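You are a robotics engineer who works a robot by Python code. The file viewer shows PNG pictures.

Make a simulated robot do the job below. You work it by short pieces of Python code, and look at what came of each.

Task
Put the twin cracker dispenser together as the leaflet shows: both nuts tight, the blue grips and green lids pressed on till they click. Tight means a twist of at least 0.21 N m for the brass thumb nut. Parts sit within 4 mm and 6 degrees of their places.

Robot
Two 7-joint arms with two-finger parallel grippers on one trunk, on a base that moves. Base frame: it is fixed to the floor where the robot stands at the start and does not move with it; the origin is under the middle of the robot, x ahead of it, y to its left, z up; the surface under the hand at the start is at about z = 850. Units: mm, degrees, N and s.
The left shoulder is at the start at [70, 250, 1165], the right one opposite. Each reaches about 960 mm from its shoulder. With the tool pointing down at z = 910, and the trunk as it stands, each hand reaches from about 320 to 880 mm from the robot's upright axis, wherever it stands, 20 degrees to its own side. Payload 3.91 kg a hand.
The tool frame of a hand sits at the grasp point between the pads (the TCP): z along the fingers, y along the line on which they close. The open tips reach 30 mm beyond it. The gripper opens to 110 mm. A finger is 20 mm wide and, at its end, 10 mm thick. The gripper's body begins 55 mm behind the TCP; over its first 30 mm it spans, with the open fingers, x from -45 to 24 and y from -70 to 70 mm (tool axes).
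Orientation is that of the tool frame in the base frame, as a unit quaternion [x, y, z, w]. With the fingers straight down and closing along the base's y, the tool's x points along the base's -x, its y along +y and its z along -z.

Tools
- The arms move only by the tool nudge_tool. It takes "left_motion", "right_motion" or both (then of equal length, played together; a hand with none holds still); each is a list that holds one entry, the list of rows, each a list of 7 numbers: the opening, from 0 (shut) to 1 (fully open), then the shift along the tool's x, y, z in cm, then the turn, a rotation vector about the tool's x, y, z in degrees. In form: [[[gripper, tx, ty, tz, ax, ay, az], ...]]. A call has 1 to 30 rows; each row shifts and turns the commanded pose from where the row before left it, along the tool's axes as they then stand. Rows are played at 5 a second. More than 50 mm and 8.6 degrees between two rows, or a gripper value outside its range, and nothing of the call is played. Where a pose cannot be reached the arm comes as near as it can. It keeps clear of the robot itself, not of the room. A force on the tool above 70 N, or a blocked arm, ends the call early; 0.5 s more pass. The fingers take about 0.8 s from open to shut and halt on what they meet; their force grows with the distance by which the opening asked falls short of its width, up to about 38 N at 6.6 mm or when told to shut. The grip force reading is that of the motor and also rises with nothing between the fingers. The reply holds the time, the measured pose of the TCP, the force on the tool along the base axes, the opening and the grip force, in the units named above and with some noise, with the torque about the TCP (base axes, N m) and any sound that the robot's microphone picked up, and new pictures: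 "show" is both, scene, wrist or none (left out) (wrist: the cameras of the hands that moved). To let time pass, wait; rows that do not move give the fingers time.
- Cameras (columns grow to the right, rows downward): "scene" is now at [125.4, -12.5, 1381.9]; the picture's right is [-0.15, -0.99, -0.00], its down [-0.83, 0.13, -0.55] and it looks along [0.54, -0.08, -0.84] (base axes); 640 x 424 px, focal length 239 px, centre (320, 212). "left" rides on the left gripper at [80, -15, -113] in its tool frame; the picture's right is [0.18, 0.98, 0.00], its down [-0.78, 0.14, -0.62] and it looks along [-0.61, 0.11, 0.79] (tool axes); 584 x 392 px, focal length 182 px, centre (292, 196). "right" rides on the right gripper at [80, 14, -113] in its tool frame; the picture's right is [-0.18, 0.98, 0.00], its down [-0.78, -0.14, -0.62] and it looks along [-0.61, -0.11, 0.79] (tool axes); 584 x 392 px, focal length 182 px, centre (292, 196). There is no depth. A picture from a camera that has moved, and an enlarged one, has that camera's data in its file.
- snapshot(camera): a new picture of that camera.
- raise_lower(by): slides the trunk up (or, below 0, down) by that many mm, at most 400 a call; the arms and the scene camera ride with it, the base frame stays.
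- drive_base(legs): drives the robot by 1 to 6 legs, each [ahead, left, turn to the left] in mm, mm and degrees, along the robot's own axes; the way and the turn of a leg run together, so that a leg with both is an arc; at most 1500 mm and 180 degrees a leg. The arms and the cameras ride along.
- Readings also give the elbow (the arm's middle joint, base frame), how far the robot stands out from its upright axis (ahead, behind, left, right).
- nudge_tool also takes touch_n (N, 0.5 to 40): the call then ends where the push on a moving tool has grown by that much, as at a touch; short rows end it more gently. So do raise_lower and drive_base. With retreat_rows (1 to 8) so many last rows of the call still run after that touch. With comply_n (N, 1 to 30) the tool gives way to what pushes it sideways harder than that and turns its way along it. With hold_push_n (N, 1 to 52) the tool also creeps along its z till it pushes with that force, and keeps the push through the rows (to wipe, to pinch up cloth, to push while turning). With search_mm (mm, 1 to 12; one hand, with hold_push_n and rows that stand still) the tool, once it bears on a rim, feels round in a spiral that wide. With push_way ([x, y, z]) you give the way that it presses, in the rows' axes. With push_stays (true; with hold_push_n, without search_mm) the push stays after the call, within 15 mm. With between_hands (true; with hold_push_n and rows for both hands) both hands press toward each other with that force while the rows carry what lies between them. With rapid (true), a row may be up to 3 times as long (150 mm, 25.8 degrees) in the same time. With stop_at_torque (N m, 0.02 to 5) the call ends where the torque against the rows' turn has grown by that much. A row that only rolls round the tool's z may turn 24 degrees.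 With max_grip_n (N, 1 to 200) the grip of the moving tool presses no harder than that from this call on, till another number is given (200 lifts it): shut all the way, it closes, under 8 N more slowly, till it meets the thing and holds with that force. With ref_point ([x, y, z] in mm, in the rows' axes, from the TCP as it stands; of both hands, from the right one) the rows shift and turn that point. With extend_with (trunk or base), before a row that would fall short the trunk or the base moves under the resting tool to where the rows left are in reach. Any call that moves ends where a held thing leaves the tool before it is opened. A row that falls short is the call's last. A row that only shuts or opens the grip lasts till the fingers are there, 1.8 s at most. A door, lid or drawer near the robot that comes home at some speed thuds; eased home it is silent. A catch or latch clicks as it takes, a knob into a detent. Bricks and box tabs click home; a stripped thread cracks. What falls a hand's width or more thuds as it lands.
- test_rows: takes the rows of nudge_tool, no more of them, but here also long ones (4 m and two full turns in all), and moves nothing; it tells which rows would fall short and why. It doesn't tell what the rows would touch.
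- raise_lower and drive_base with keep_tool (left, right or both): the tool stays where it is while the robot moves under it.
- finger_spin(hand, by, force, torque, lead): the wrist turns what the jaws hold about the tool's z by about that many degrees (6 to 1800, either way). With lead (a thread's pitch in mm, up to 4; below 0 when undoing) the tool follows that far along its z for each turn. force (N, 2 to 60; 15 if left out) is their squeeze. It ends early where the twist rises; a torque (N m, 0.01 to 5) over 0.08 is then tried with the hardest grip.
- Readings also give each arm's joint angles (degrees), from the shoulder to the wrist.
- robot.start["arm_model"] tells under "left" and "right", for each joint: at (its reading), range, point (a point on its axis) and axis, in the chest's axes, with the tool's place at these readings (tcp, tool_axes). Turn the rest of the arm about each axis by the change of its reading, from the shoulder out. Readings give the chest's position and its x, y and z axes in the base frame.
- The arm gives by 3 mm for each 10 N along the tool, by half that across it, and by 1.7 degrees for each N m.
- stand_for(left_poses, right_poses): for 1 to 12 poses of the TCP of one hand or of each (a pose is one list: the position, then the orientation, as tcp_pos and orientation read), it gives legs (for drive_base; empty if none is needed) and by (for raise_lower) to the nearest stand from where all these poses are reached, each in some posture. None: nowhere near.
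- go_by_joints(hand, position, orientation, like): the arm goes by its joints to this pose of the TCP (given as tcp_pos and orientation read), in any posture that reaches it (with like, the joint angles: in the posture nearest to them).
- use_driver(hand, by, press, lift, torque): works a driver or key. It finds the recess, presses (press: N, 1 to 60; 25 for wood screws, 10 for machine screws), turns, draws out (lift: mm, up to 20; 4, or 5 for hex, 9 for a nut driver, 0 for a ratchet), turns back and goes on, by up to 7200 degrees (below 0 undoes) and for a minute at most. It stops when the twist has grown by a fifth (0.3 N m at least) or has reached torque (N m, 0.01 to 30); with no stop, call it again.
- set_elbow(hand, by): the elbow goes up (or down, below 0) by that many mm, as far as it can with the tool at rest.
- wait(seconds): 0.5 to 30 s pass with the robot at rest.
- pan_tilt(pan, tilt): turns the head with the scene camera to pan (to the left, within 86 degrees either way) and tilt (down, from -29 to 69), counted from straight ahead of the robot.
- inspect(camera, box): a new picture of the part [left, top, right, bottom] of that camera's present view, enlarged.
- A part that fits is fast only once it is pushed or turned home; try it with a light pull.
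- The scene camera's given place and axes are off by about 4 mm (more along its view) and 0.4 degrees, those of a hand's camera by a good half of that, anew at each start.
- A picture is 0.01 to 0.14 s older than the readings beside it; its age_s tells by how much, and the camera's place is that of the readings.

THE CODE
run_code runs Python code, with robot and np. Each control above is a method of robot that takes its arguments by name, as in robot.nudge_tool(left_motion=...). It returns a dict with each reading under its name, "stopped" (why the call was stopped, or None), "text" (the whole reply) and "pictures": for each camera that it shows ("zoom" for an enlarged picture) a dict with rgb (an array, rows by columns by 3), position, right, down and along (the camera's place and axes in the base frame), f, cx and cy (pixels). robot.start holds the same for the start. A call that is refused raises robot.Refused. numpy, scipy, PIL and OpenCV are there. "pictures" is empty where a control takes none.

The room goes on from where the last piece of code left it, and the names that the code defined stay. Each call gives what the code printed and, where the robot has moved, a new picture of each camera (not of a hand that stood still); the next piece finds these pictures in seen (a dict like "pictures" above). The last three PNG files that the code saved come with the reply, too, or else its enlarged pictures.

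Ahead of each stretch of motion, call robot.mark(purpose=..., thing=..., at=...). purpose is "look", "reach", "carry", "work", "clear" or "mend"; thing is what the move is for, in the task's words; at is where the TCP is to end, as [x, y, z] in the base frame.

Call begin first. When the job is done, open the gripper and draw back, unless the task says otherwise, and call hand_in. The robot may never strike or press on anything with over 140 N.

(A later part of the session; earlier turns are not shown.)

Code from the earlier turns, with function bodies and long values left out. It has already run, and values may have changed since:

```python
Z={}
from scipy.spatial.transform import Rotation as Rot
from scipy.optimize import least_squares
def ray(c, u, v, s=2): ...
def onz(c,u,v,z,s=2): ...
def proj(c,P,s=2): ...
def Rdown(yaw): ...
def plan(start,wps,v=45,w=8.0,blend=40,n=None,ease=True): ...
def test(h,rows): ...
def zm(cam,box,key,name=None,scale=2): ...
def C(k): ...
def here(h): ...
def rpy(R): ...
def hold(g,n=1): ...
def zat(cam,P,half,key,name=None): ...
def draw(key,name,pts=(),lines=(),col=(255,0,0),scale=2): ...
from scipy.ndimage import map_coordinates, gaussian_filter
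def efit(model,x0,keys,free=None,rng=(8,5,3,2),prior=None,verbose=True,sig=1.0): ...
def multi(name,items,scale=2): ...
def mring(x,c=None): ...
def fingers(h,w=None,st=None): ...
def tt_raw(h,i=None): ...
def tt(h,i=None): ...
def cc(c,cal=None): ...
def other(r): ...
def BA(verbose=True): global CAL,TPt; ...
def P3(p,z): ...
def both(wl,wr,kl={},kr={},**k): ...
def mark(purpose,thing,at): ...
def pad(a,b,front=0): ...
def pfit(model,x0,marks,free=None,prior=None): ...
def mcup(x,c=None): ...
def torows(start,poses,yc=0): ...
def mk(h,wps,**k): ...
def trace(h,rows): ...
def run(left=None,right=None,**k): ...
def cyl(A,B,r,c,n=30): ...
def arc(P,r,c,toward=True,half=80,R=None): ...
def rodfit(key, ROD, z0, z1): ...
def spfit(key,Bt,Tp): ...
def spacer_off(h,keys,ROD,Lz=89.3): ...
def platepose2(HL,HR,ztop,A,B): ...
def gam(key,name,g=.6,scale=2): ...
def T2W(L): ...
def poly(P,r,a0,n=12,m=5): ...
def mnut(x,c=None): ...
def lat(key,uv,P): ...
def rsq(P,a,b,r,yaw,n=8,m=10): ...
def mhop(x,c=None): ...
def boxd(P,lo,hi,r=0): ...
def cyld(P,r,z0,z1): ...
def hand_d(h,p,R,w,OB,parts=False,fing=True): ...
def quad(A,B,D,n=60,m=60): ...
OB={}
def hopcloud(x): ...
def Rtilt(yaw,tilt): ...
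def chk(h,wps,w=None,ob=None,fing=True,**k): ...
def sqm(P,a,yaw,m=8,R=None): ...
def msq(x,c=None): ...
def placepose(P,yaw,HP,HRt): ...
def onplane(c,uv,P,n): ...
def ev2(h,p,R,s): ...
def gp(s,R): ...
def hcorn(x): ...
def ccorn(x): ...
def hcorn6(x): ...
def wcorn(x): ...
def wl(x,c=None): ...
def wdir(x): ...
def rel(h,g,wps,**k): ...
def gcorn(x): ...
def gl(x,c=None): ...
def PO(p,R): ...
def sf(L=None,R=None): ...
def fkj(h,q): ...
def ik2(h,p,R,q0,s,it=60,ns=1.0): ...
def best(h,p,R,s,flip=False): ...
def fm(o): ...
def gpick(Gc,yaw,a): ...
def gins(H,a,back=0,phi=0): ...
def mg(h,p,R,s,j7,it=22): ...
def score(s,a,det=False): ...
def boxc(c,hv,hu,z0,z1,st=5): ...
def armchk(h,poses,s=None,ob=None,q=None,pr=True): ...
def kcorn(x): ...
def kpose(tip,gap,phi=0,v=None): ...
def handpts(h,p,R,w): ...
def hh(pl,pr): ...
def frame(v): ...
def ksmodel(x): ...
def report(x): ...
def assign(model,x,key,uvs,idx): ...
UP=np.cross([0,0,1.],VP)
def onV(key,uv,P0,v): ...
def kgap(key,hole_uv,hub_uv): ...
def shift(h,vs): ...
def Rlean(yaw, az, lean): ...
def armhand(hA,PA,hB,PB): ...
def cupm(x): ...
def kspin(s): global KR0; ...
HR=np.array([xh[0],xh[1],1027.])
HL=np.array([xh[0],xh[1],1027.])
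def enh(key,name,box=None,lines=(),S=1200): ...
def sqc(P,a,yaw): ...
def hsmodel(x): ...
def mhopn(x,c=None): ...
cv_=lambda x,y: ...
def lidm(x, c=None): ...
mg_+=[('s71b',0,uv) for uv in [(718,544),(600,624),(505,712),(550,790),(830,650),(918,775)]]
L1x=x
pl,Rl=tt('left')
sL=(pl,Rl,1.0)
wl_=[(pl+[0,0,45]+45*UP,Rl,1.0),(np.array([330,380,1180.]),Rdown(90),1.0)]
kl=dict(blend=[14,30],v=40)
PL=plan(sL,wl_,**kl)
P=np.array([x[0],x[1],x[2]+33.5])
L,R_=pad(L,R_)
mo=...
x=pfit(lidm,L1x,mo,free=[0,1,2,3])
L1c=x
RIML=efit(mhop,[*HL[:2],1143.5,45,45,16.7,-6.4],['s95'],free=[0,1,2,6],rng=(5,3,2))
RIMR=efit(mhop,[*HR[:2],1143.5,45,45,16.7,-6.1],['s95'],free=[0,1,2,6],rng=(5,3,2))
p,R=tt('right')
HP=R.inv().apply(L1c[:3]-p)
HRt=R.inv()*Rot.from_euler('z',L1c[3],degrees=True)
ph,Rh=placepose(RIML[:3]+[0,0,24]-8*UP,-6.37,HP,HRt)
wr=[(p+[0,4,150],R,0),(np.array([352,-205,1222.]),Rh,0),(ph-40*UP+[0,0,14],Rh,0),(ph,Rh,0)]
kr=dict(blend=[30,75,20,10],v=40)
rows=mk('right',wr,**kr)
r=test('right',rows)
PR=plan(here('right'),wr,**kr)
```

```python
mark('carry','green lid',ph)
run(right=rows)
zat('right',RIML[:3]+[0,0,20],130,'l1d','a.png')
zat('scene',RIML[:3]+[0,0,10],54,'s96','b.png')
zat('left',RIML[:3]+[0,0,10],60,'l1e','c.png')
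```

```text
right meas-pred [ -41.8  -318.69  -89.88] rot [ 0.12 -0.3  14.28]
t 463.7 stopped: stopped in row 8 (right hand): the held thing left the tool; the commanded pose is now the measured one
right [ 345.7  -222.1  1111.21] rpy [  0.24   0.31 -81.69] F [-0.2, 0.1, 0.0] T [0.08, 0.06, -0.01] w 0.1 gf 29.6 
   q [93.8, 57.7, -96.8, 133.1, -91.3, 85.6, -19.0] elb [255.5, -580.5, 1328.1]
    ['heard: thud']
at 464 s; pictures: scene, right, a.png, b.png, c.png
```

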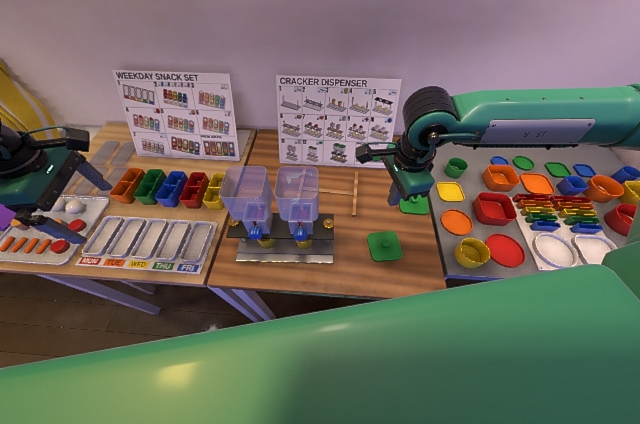

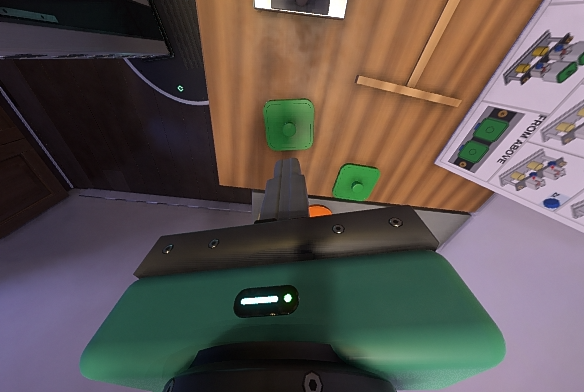

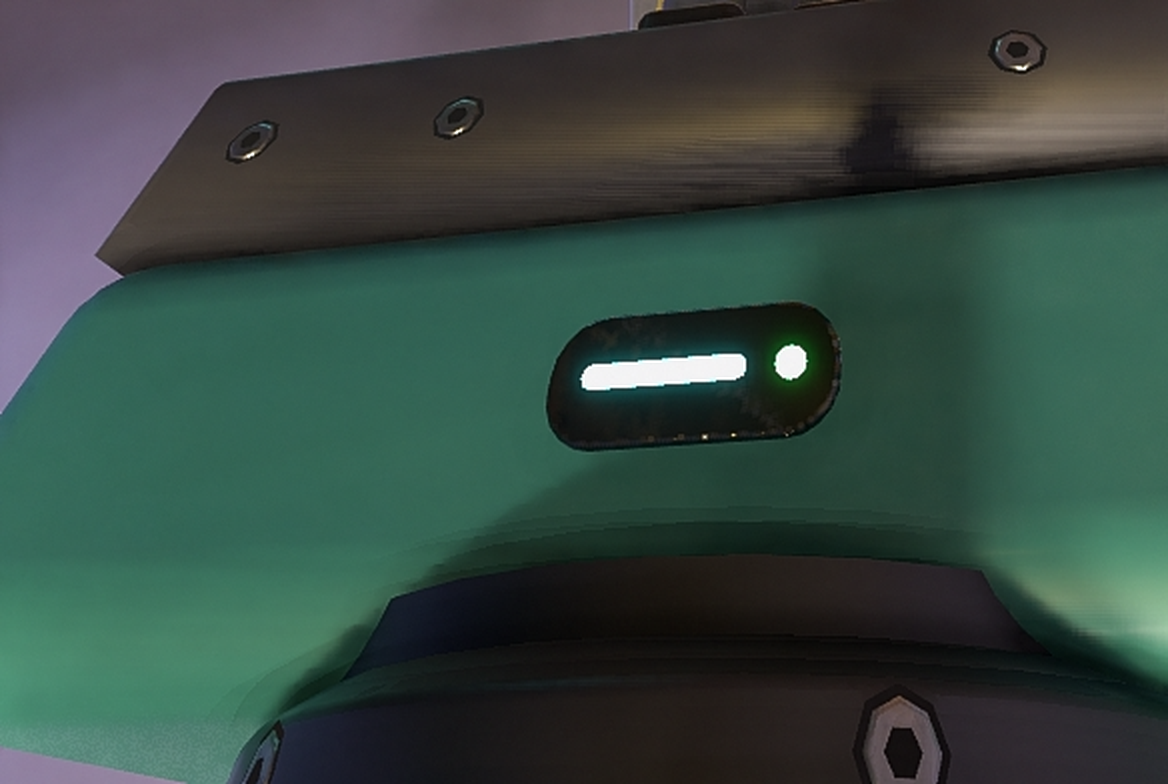

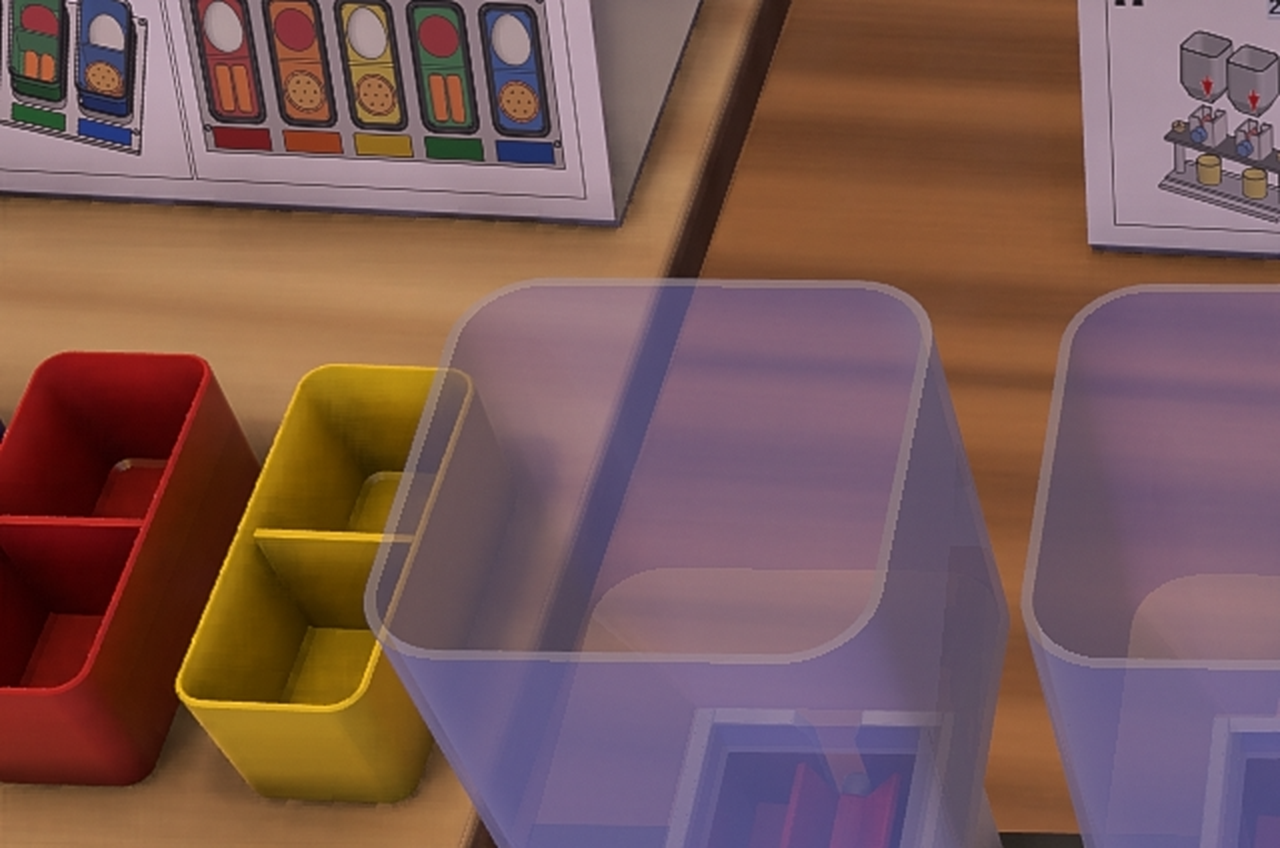

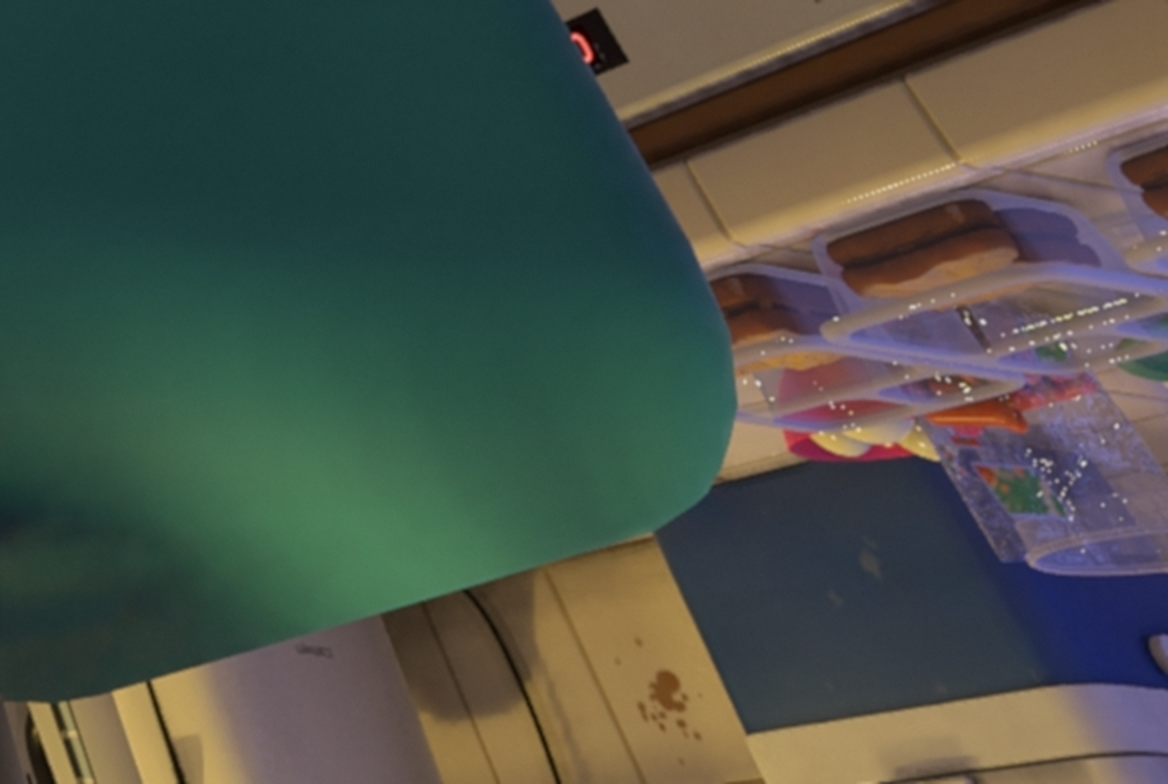

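```python
zat('right',[340,-245,860],60,'l1f','a.png')
zat('scene',[340,-245,860],54,'s97','b.png')
zat('right',[497,-392,860],50,'l2c','c.png')
```

```text
at 464 s; pictures: a.png, b.png, c.png
```

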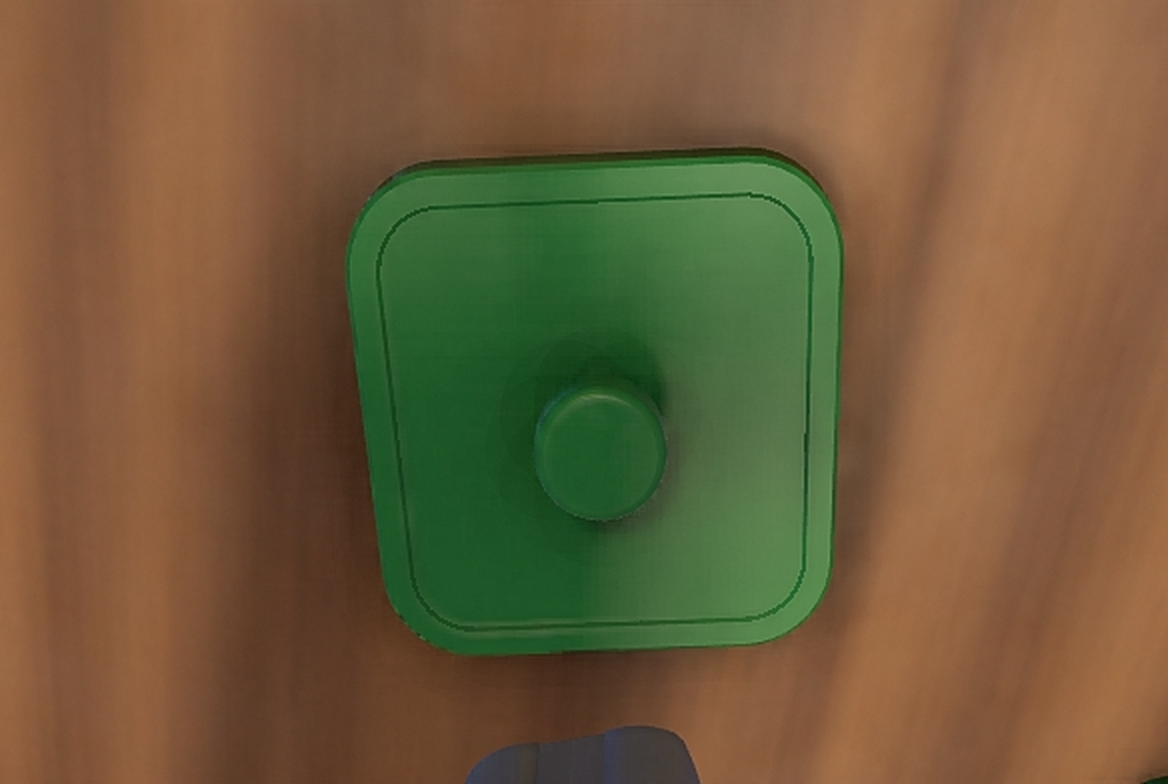

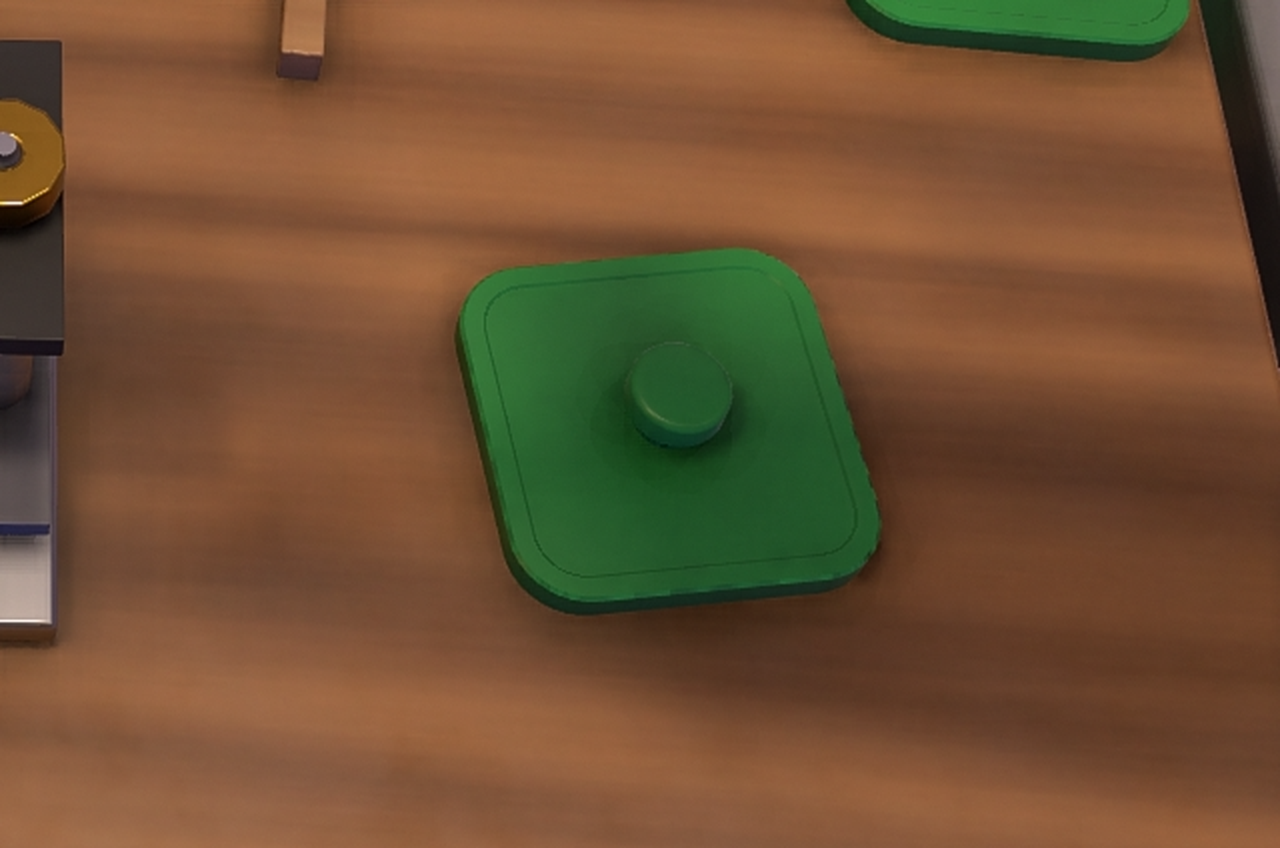

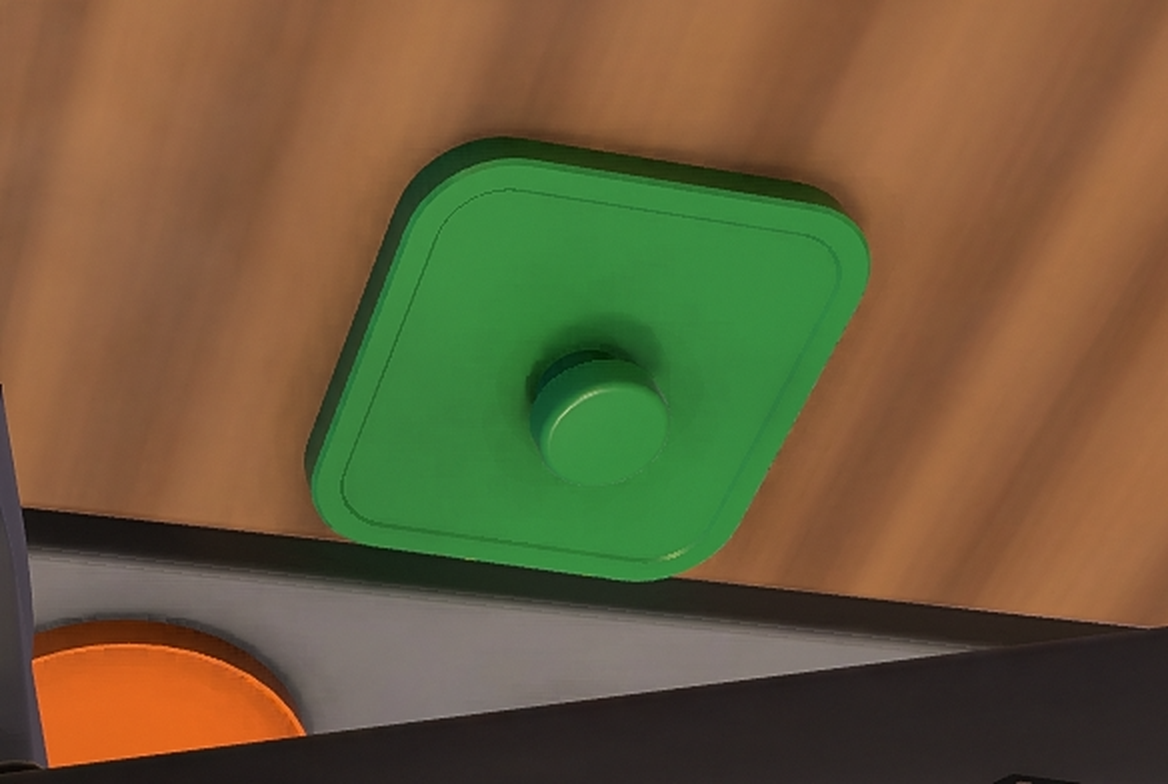

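```python
def lidR(x): return Rot.from_rotvec([x[4],x[5],0],degrees=True)*Rot.from_euler('z',x[3],degrees=True)
def groove(x): return np.array(x[:3])+lidR(x).apply(rsq([0,0,0],41.36,41.36,12.62,0,n=8,m=24))
def lidl(x):
    R=lidR(x); P=np.array(x[:3]); return [groove(x),(P+R.apply(rsq([0,0,-1],47.83,47.83,19.38,0)),(255,255,0)),(P+R.apply(rsq([0,0,-10],47.83,47.83,19.38,0)),(0,255,255))]
def gfit(x0,keys,free,rng=(8,4,2),prior=None):
    x=np.array(x0,float); cams={k:C(k) for k in keys}; ims={k:gaussian_filter(Z[k]['rgb'].astype(float),(0.6,0.6,0)) for k in keys}
    for rg in rng:
        tg={}
        for k in keys:
            q=proj(cams[k],groove(x),1); t=np.gradient(q,axis=0); t/=np.linalg.norm(t,axis=1)[:,None]+1e-9; n=np.stack([-t[:,1],t[:,0]],1)
            s=np.arange(-rg-2,rg+2.01,.25); S=q[:,None]+n[:,None]*s[None,:,None]
            I=np.stack([np.mean([map_coordinates(ims[k][...,j],[S[...,1]-.5+o*t[:,1:2],S[...,0]-.5+o*t[:,0:1]],order=1,mode='nearest') for o in (-1.5,0,1.5)],0) for j in range(3)],-1)
            G=I[...,1]; v=np.minimum(G[:,:-16],G[:,16:])-G[:,8:-8]; gr=(I[:,:-16,1]>1.15*I[:,:-16,0])&(I[:,16:,1]>1.15*I[:,16:,0])&(I[:,:-16,1]>1.15*I[:,:-16,2])&(I[:,16:,1]>1.15*I[:,16:,2]); v=v*gr
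            j=v.argmax(1); vm=v.max(1); tg[k]=(q+n*s[8:-8][j][:,None],n,np.clip((vm-1.5)/5,0,1))
        def f(y):
            xx=x.copy(); xx[free]=y; o=[((proj(cams[k],groove(xx),1)-tg[k][0])*tg[k][1]).sum(1)*tg[k][2] for k in keys]
            if prior is not None: o.append((xx-np.array(x0))/np.array(prior))
            return np.concatenate(o)
        s=least_squares(f,x[free],loss='cauchy',f_scale=max(.4,rg/5)); x[free]=s.x
    print(x,'n',[int((tg[k][2]>.3).sum()) for k in keys],'rms',np.sqrt(np.mean(np.clip(s.fun,-1,1)**2)).round(2)); return x
c=C('l1f'); Q=np.array([onz(c,*uv,859.7) for uv in [(393,226),(795,210),(790,603),(430,615)]]); e=Q[1]-Q[0]
L1n=gfit([*Q.mean(0),np.degrees(np.arctan2(e[1],e[0])),0,0],['l1f','s97'],[0,1,2,3])
c=C('l2c'); Q=np.array([onz(c,*uv,859.7) for uv in [(470,200),(830,243),(690,553),(352,512)]]); e=Q[1]-Q[0]
L2n=gfit([*Q.mean(0),np.degrees(np.arctan2(e[1],e[0])),0,0],['l2c','l2b'],[0,1,2,3])
multi('a.png',[('l1f',lidl(L1n)),('s97',lidl(L1n)),('l2c',lidl(L2n)),('l2b',lidl(L2n)),('s86',lidl(L2n))])
```

```text
[ 342.9  -253.25  856.77    0.38    0.      0.  ] n [129, 127] rms 0.55
[ 496.75 -391.63  858.67  -11.56    0.      0.  ] n [125, 101] rms 0.24
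at 464 s; pictures: a.png
```

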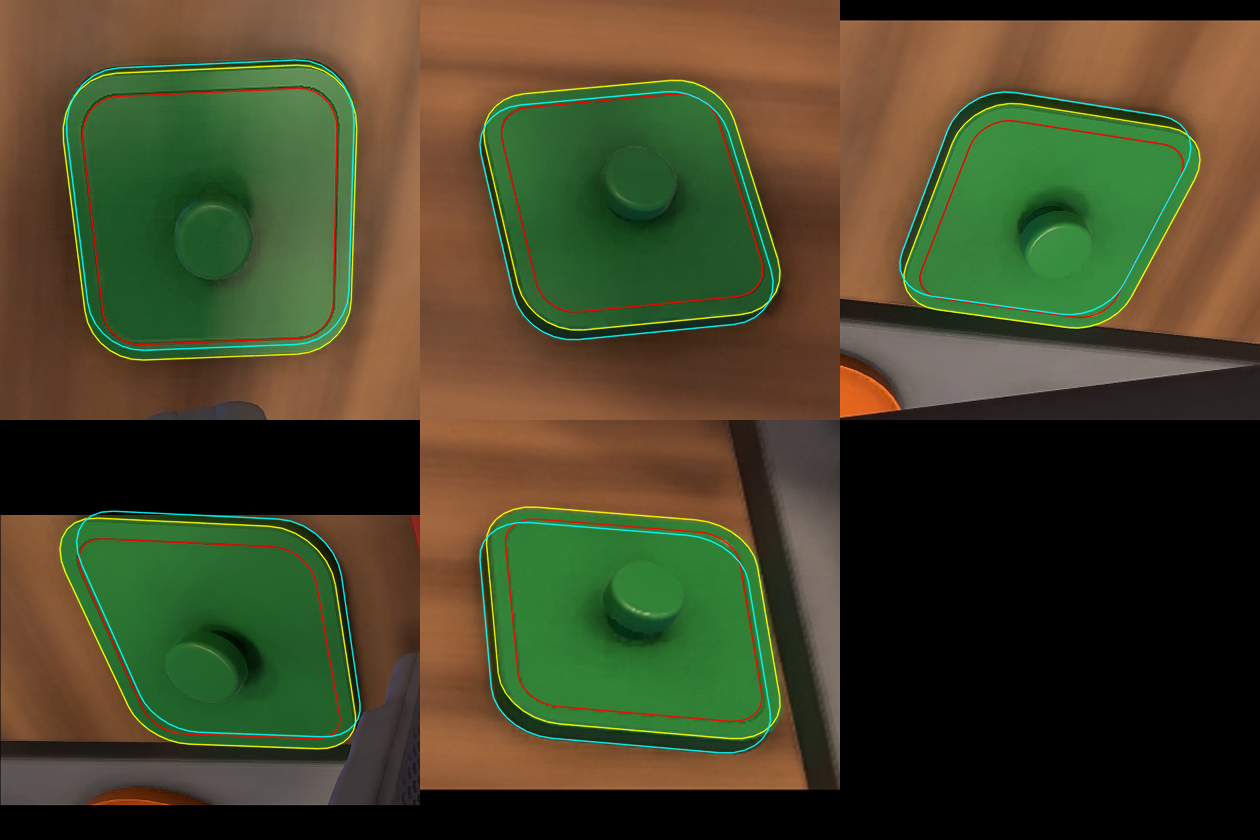

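```python
P=np.array([342.3,-252.8,903.]); R=Rdown(0.4-90)
mark('mend','green lid',P)
rows=mk('right',[(P+[0,3,60],R,1.0),(P,R,1.0)],v=40,blend=25); test('right',rows)
run(right=rows)
zat('right',[343,-253,860],130,'l1g','a.png')
p,R=tt('right'); x=gfit([342.5,-253,859.5,0.4,0,0],['l1g'],[0,1,2,3]); print(R.inv().apply(x[:3]-p)); draw('l1g','a.png',lines=lidl(x))
```

```text
right 7 rows: every row is in reach
right meas-pred [-0.44  1.02 -1.06] rot [-0.05  0.03  0.32]
t 465.5 stopped: None
right [ 341.9  -251.87  902.04] rpy [ -0.03  -0.05 -89.28] F [0.9, 1.1, -0.3] T [0.02, 0.01, 0.0] w 110.1 gf 0.1 
   q [73.8, 56.7, -110.2, 122.8, -117.6, 67.6, -13.4] elb [245.3, -576.6, 1245.8]
[ 343.18 -252.65  858.91    0.3     0.      0.  ] n [120] rms 0.19
[-0.75  1.3  43.13]
at 466 s; pictures: scene, right, a.png
```

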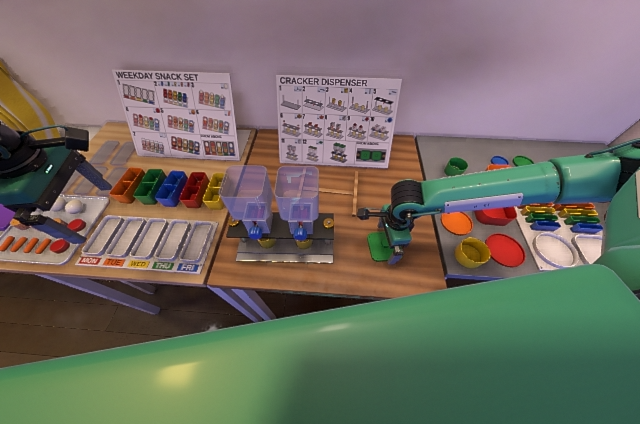

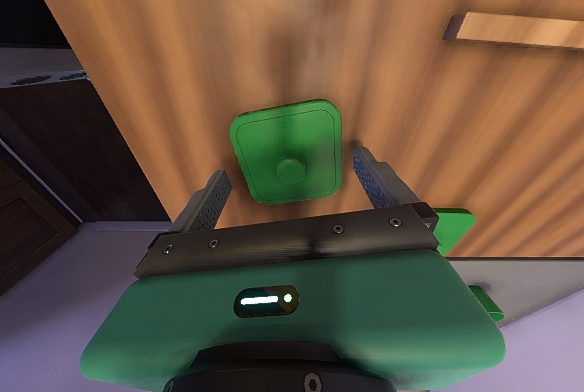

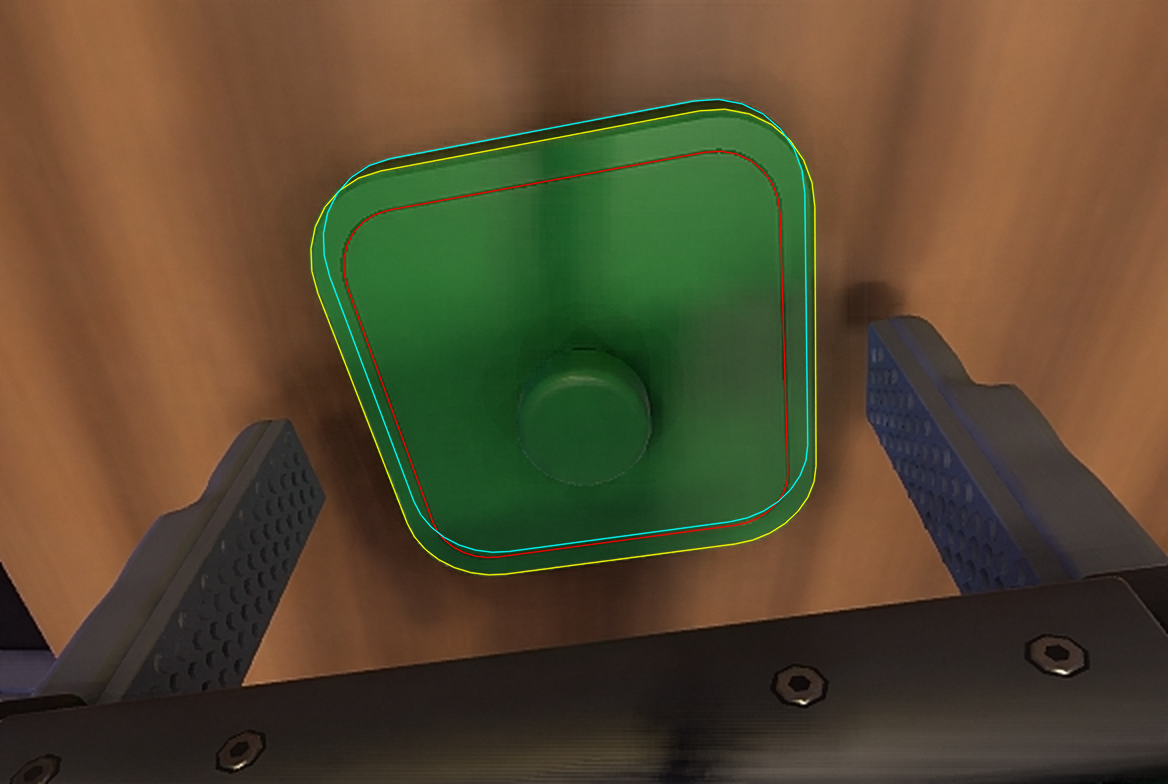

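```python
p,R=tt('right'); c=C('l1g')
for uv,y in (((288,419),-55),((325,497),-55),((868,322),55),((868,415),55)):
    o,d=ray(c,*uv); o=R.inv().apply(o-p); d=R.inv().apply(d); print((o+d*(y-o[1])/d[1]).round(1))
```

```text
[ 10.4 -55.   28.2]
[ -8.6 -55.   28.5]
[11.  55.  27.7]
[-7.1 55.  25.9]
at 466 s; pictures: none, as the robot has not moved
```

```python
p,R=tt('right'); P=np.array([x[0]-0.2,x[1]+0.1,x[2]+22.2]); R2=Rot.from_euler('z',-0.3,degrees=True)*R
mark('mend','green lid',P)
r=run(right=mk('right',[(P,R2,0.96)],v=7),touch_n=5)
r=run(right=hold(0,2),max_grip_n=24)
zat('right',[343,-253,860],140,'l1h')
p,R=tt('right'); xa=gfit([343,-252.6,859,0.3,0,0],['l1h'],[0,1,2,3]); print('in tool',R.inv().apply(xa[:3]-p)); draw('l1h','a.png',lines=lidl(xa))
```

```text
right meas-pred [-0.37 -0.45  0.69] rot [-0.12 -0.16 -0.13]
t 467.2 stopped: None
right [ 342.77 -252.81  881.52] rpy [  0.13  -0.17 -89.71] F [0.2, -0.2, -0.3] T [0.03, 0.0, -0.01] w 106.1 gf 0.0 
   q [71.6, 55.8, -110.7, 120.7, -119.9, 66.0, -12.8] elb [246.9, -572.6, 1234.0]
right meas-pred [0.32 0.85 0.8 ] rot [ 0.04 -0.1   0.04]
t 468.3 stopped: None
right [ 342.91 -252.43  881.87] rpy [  0.23  -0.12 -89.67] F [0.6, 0.2, -0.1] T [0.02, -0.07, -0.03] w 94.8 gf 22.1 
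   q [71.7, 55.7, -110.6, 120.6, -119.7, 66.1, -12.8] elb [250.0, -573.5, 1232.0]
[ 343.09 -252.82  859.01    0.3     0.      0.  ] n [120] rms 0.26
in tool [-0.34  0.09 22.86]
at 468 s; pictures: scene, right, a.png
```

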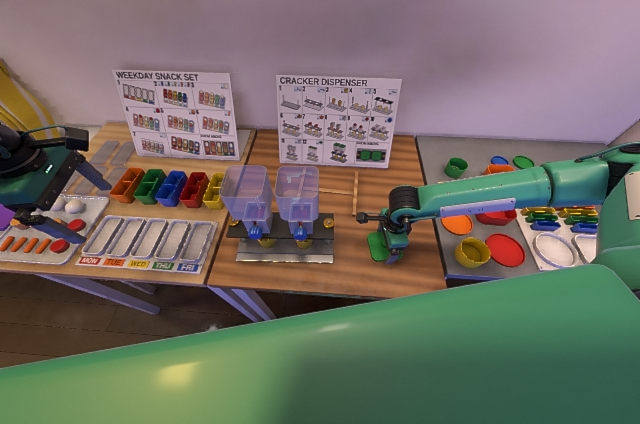

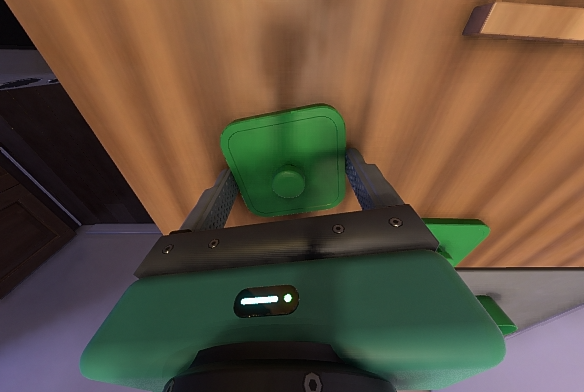

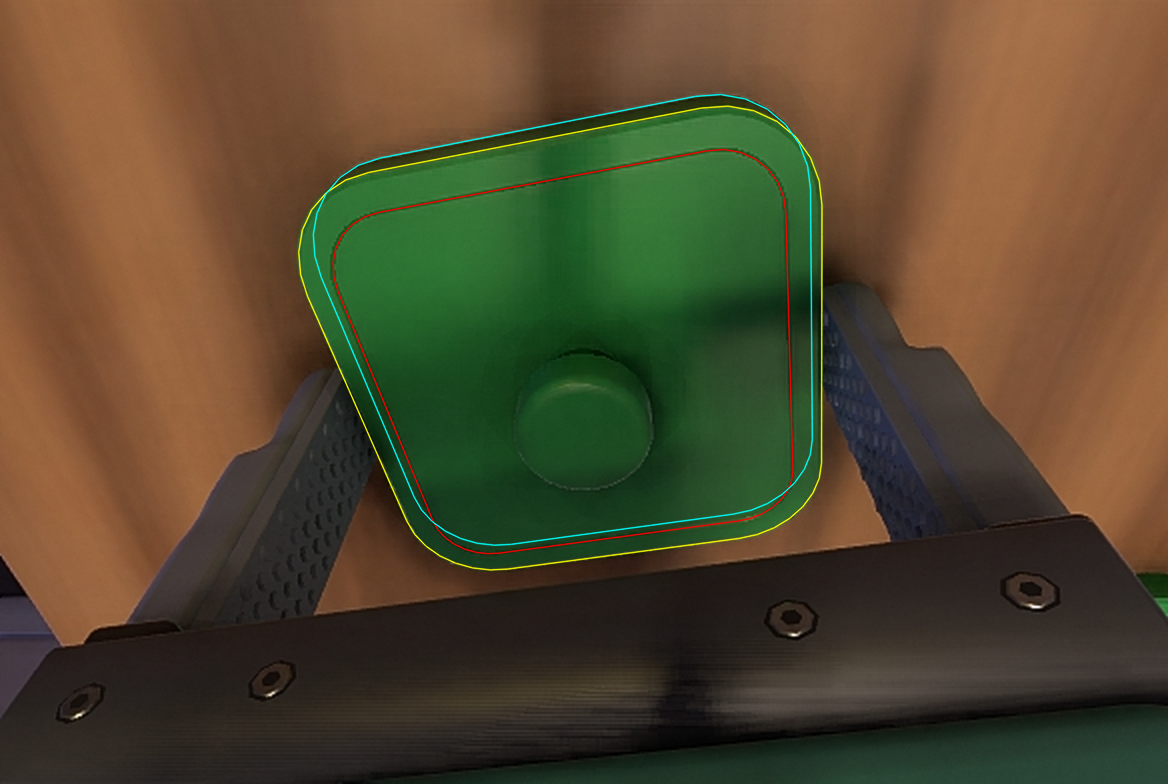

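```python
p,R=tt('right'); HP=R.inv().apply(xa[:3]-p); HRt=R.inv()*lidR(xa)
mark('mend','green lid',p+[0,0,25])
run(right=mk('right',[(p+[0,0,25],R,0)],v=10)+hold(0,2))
def inhand(key,png=None,half=140):
    p,R=tt('right'); P=p+R.apply(HP); zat('right',P,half,key); Rl=R*HRt; yaw=Rl.as_euler('zyx',degrees=True)[0]
    x=gfit([*P,yaw,0,0],[key],[0,1,2,3,4,5],rng=(14,8,4,2)); 
    print('in tool',R.inv().apply(x[:3]-p),'rot vs pick',(HRt.inv()*R.inv()*lidR(x)).as_rotvec(degrees=True))
    if png: draw(key,png,lines=lidl(x))
    return x
xb=inhand('l1i','a.png')
```

```text
right meas-pred [-0.29  0.61 -0.66] rot [-0.03  0.13 -0.12]
t 469.3 stopped: None
right [ 342.77 -252.13  906.54] rpy [  0.1   -0.16 -89.8 ] F [0.2, 0.1, -0.2] T [0.01, 0.01, 0.01] w 94.8 gf 21.8 
   q [74.5, 56.8, -110.4, 123.1, -117.3, 67.9, -12.9] elb [247.9, -579.2, 1245.5]
[ 342.88 -252.49  883.73    0.18    0.22    0.08] n [120] rms 0.24
in tool [-0.29  0.08 22.81] rot vs pick [ 0.26 -0.05  0.01]
at 469 s; pictures: scene, right, a.png
```

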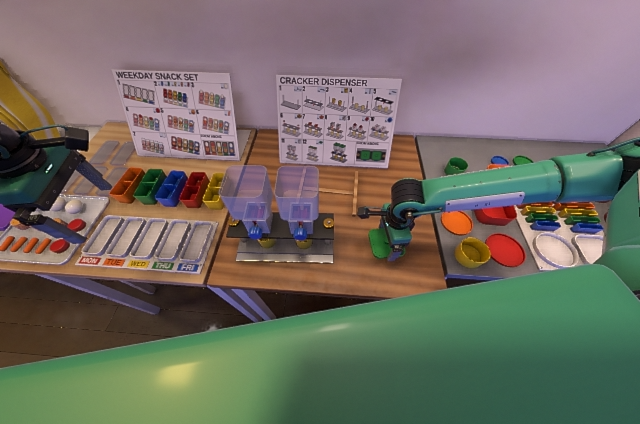

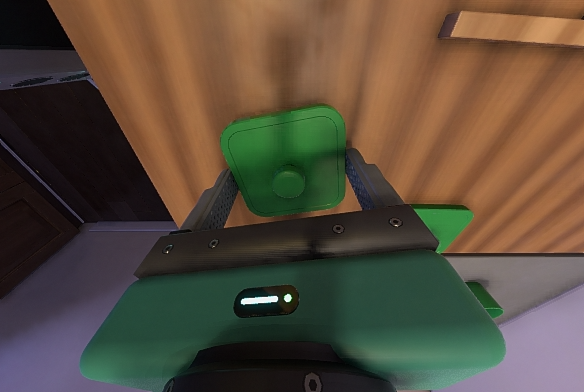

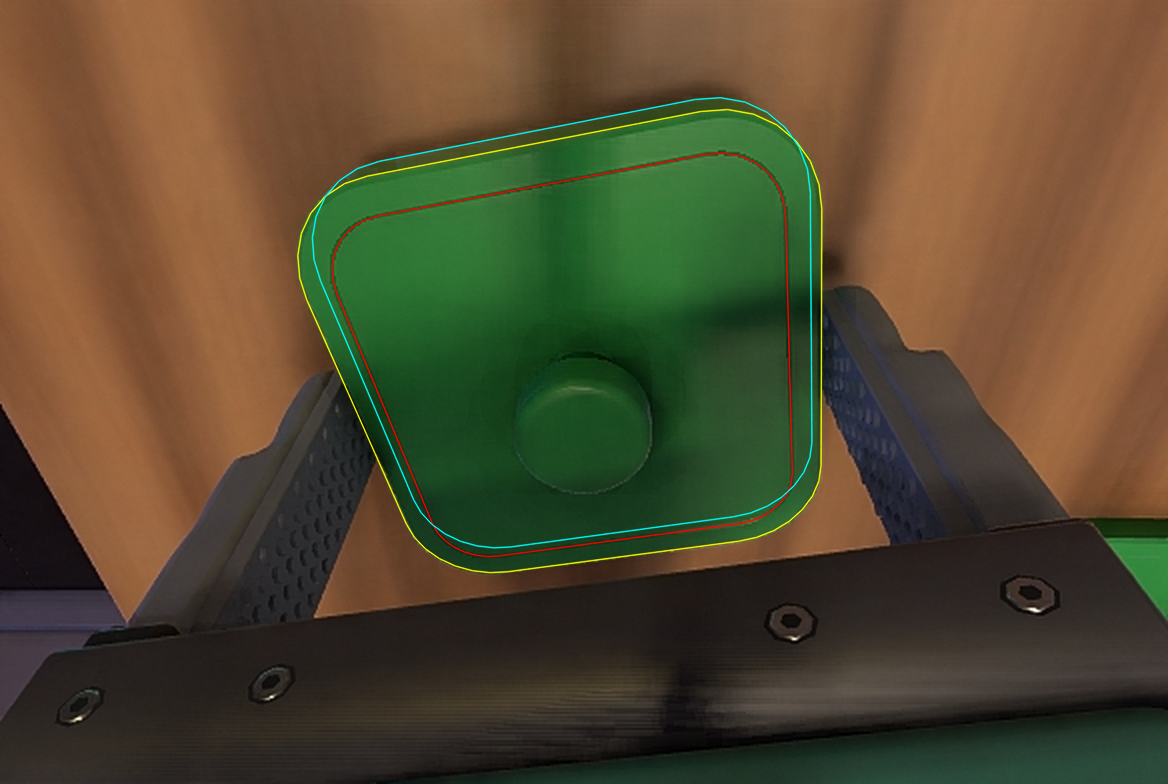

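```python
p,R=tt('right')
ph,Rh=placepose(RIML[:3]+[0,0,24]-7*UP,-6.37,HP,HRt); print(ph,rpy(Rh))
wr=[(p+[2,6,140],R,0),(np.array([352,-205,1210.]),Rh,0),(ph-40*UP+[0,0,14],Rh,0),(ph,Rh,0)]
kr=dict(blend=[30,75,20,10],v=33); rows=mk('right',wr,**kr); r=test('right',rows); print(trace('right',rows).round(0)[6:13])
mark('carry','green lid',ph)
r=run(right=rows)
if r['stopped'] is None:
    xb=inhand('l1j','a.png')
    zat('scene',RIML[:3]+[0,0,10],54,'s98','b.png')
    zat('right',RIML[:3]+45*UP,70,'l1k','c.png')
```

```text
[ 387.42   97.85 1190.36] [  0.23  -0.12 -96.34]
right 20 rows: every row is in reach
[[ 348. -230. 1112.]
 [ 349. -222. 1143.]
 [ 351. -209. 1172.]
 [ 354. -186. 1195.]
 [ 358. -157. 1206.]
 [ 361. -125. 1208.]
 [ 365.  -94. 1208.]]
right meas-pred [ 2.13 -0.83 -0.79] rot [ 0.17  0.34 -0.12]
t 474.3 stopped: None
right [ 389.36   97.08 1189.63] rpy [ -0.12   0.   -96.46] F [0.3, 0.7, 0.4] T [0.0, -0.05, 0.0] w 94.8 gf 21.9 
   q [100.7, 7.5, -91.7, 98.1, -79.6, 88.2, 10.8] elb [393.7, -278.5, 1389.3]
[ 389.4    96.79 1166.86   -6.52    0.47    0.33] n [112] rms 0.14
in tool [-0.29  0.12 22.77] rot vs pick [ 0.3   0.03 -0.02]
at 474 s; pictures: scene, right, a.png, b.png, c.png
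```

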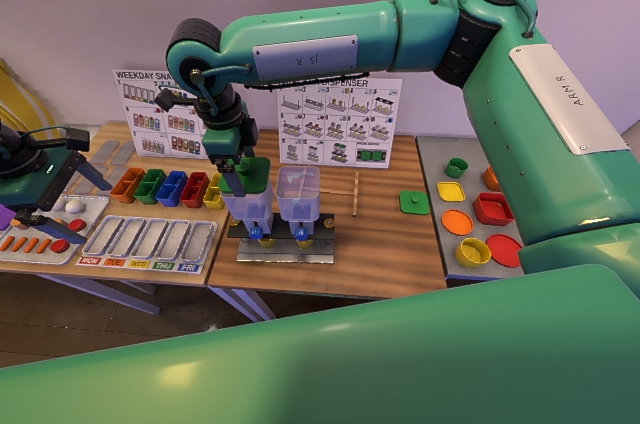

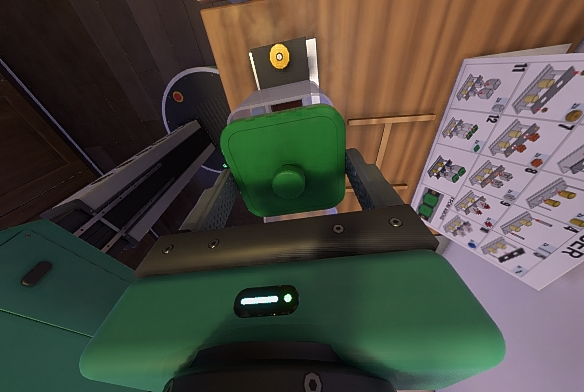

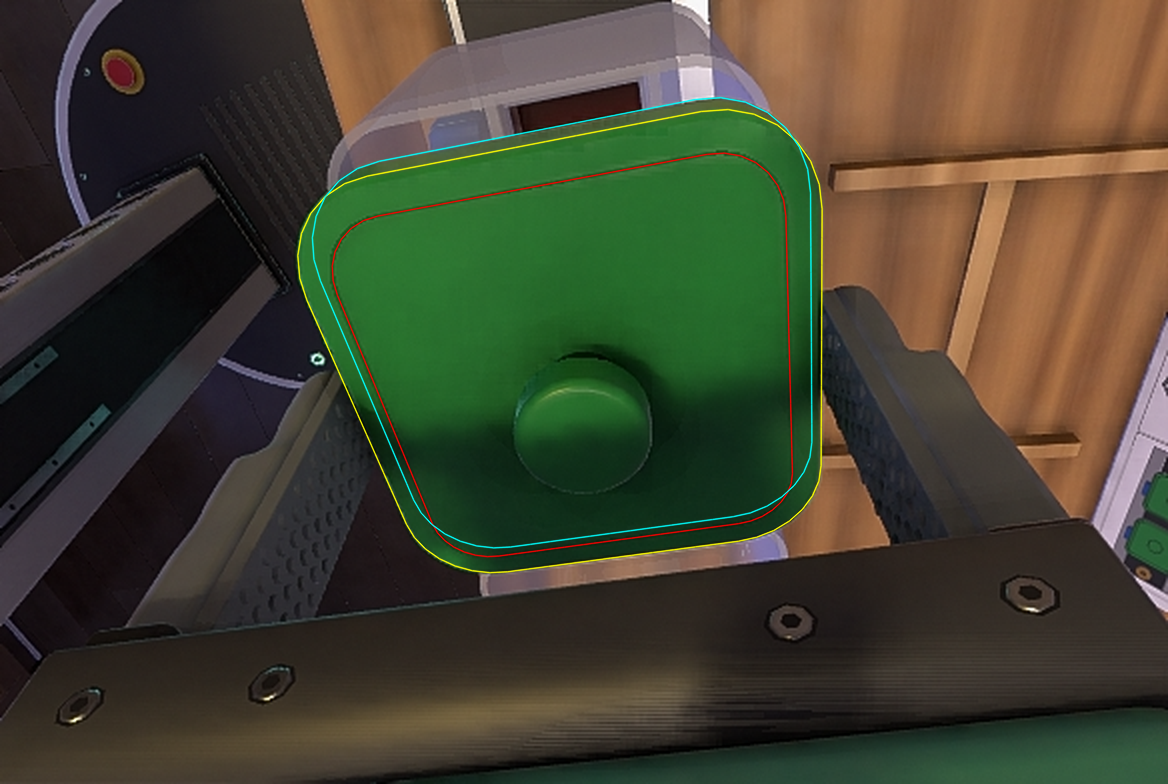

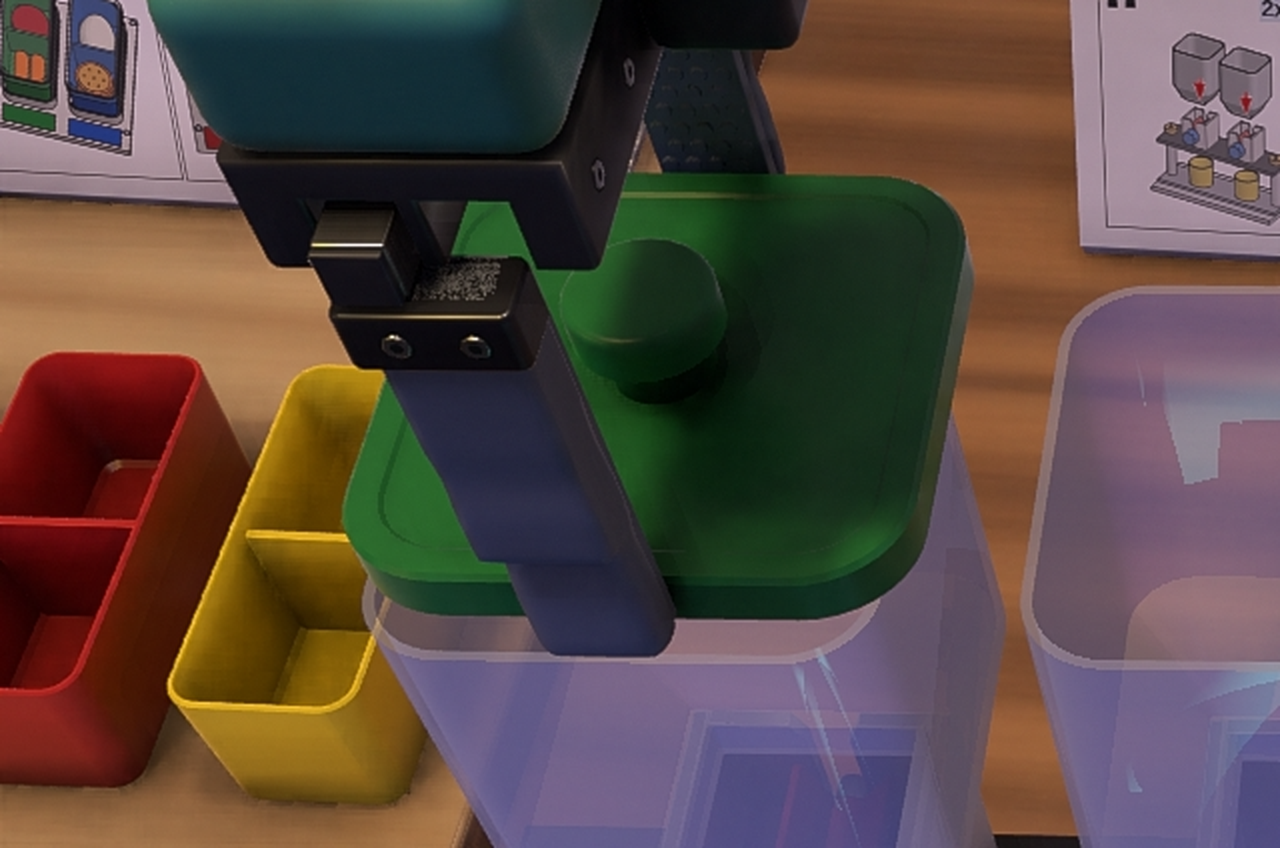

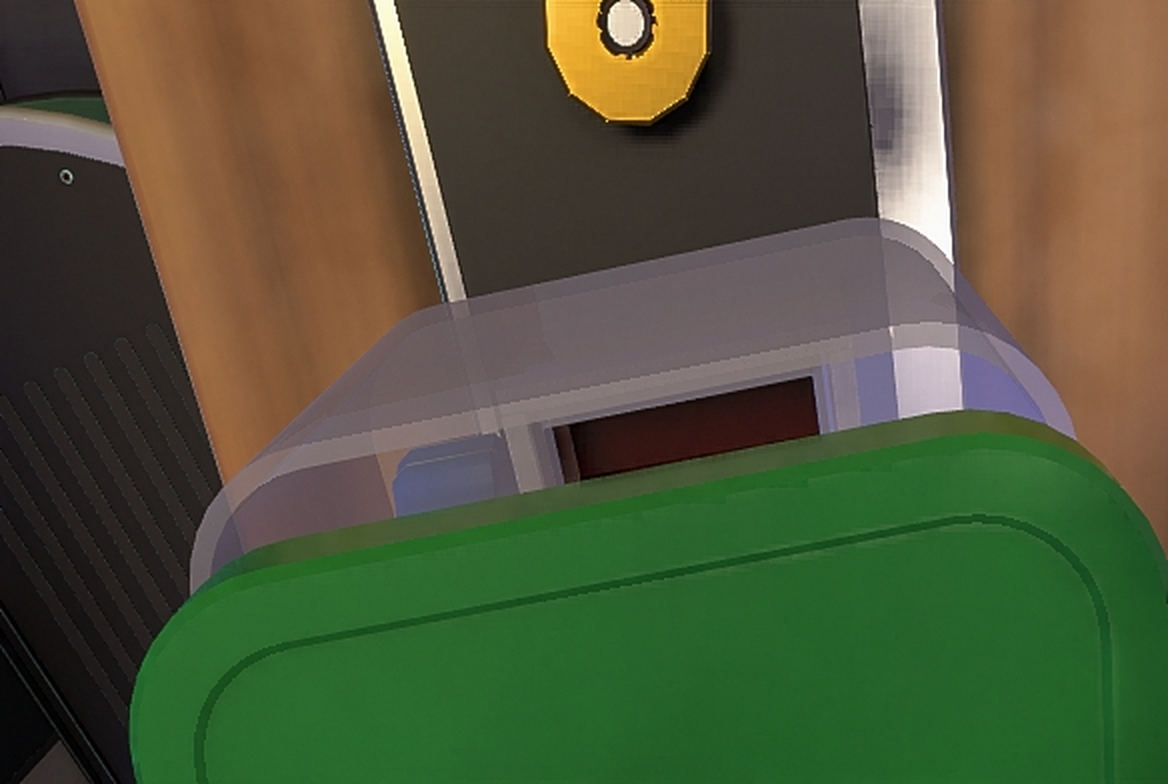

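```python
import inspect as _i
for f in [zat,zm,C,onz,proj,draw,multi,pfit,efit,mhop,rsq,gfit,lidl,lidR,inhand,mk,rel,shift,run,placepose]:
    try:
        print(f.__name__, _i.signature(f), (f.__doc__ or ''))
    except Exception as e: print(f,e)
print(tt('right'), HP, HRt, xb)
```

```text
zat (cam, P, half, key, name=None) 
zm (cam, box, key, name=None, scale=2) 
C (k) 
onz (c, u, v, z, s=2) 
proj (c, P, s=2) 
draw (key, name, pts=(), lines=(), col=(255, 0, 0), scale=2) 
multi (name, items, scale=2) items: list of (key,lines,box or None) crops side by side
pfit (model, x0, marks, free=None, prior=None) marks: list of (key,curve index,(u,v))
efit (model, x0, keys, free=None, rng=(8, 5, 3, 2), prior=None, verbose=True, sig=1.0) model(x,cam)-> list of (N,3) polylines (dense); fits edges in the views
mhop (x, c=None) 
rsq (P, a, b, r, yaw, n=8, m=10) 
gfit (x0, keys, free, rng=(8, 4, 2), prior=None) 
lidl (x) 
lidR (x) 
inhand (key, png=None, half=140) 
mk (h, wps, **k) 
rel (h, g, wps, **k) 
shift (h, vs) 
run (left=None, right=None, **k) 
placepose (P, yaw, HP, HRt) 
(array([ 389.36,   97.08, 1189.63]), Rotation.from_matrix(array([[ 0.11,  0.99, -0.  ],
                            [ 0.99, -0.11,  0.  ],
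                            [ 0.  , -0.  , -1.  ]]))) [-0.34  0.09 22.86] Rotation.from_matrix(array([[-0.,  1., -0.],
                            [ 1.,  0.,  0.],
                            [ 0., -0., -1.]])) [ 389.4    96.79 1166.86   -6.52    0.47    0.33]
at 474 s; pictures: none, as the robot has not moved
```

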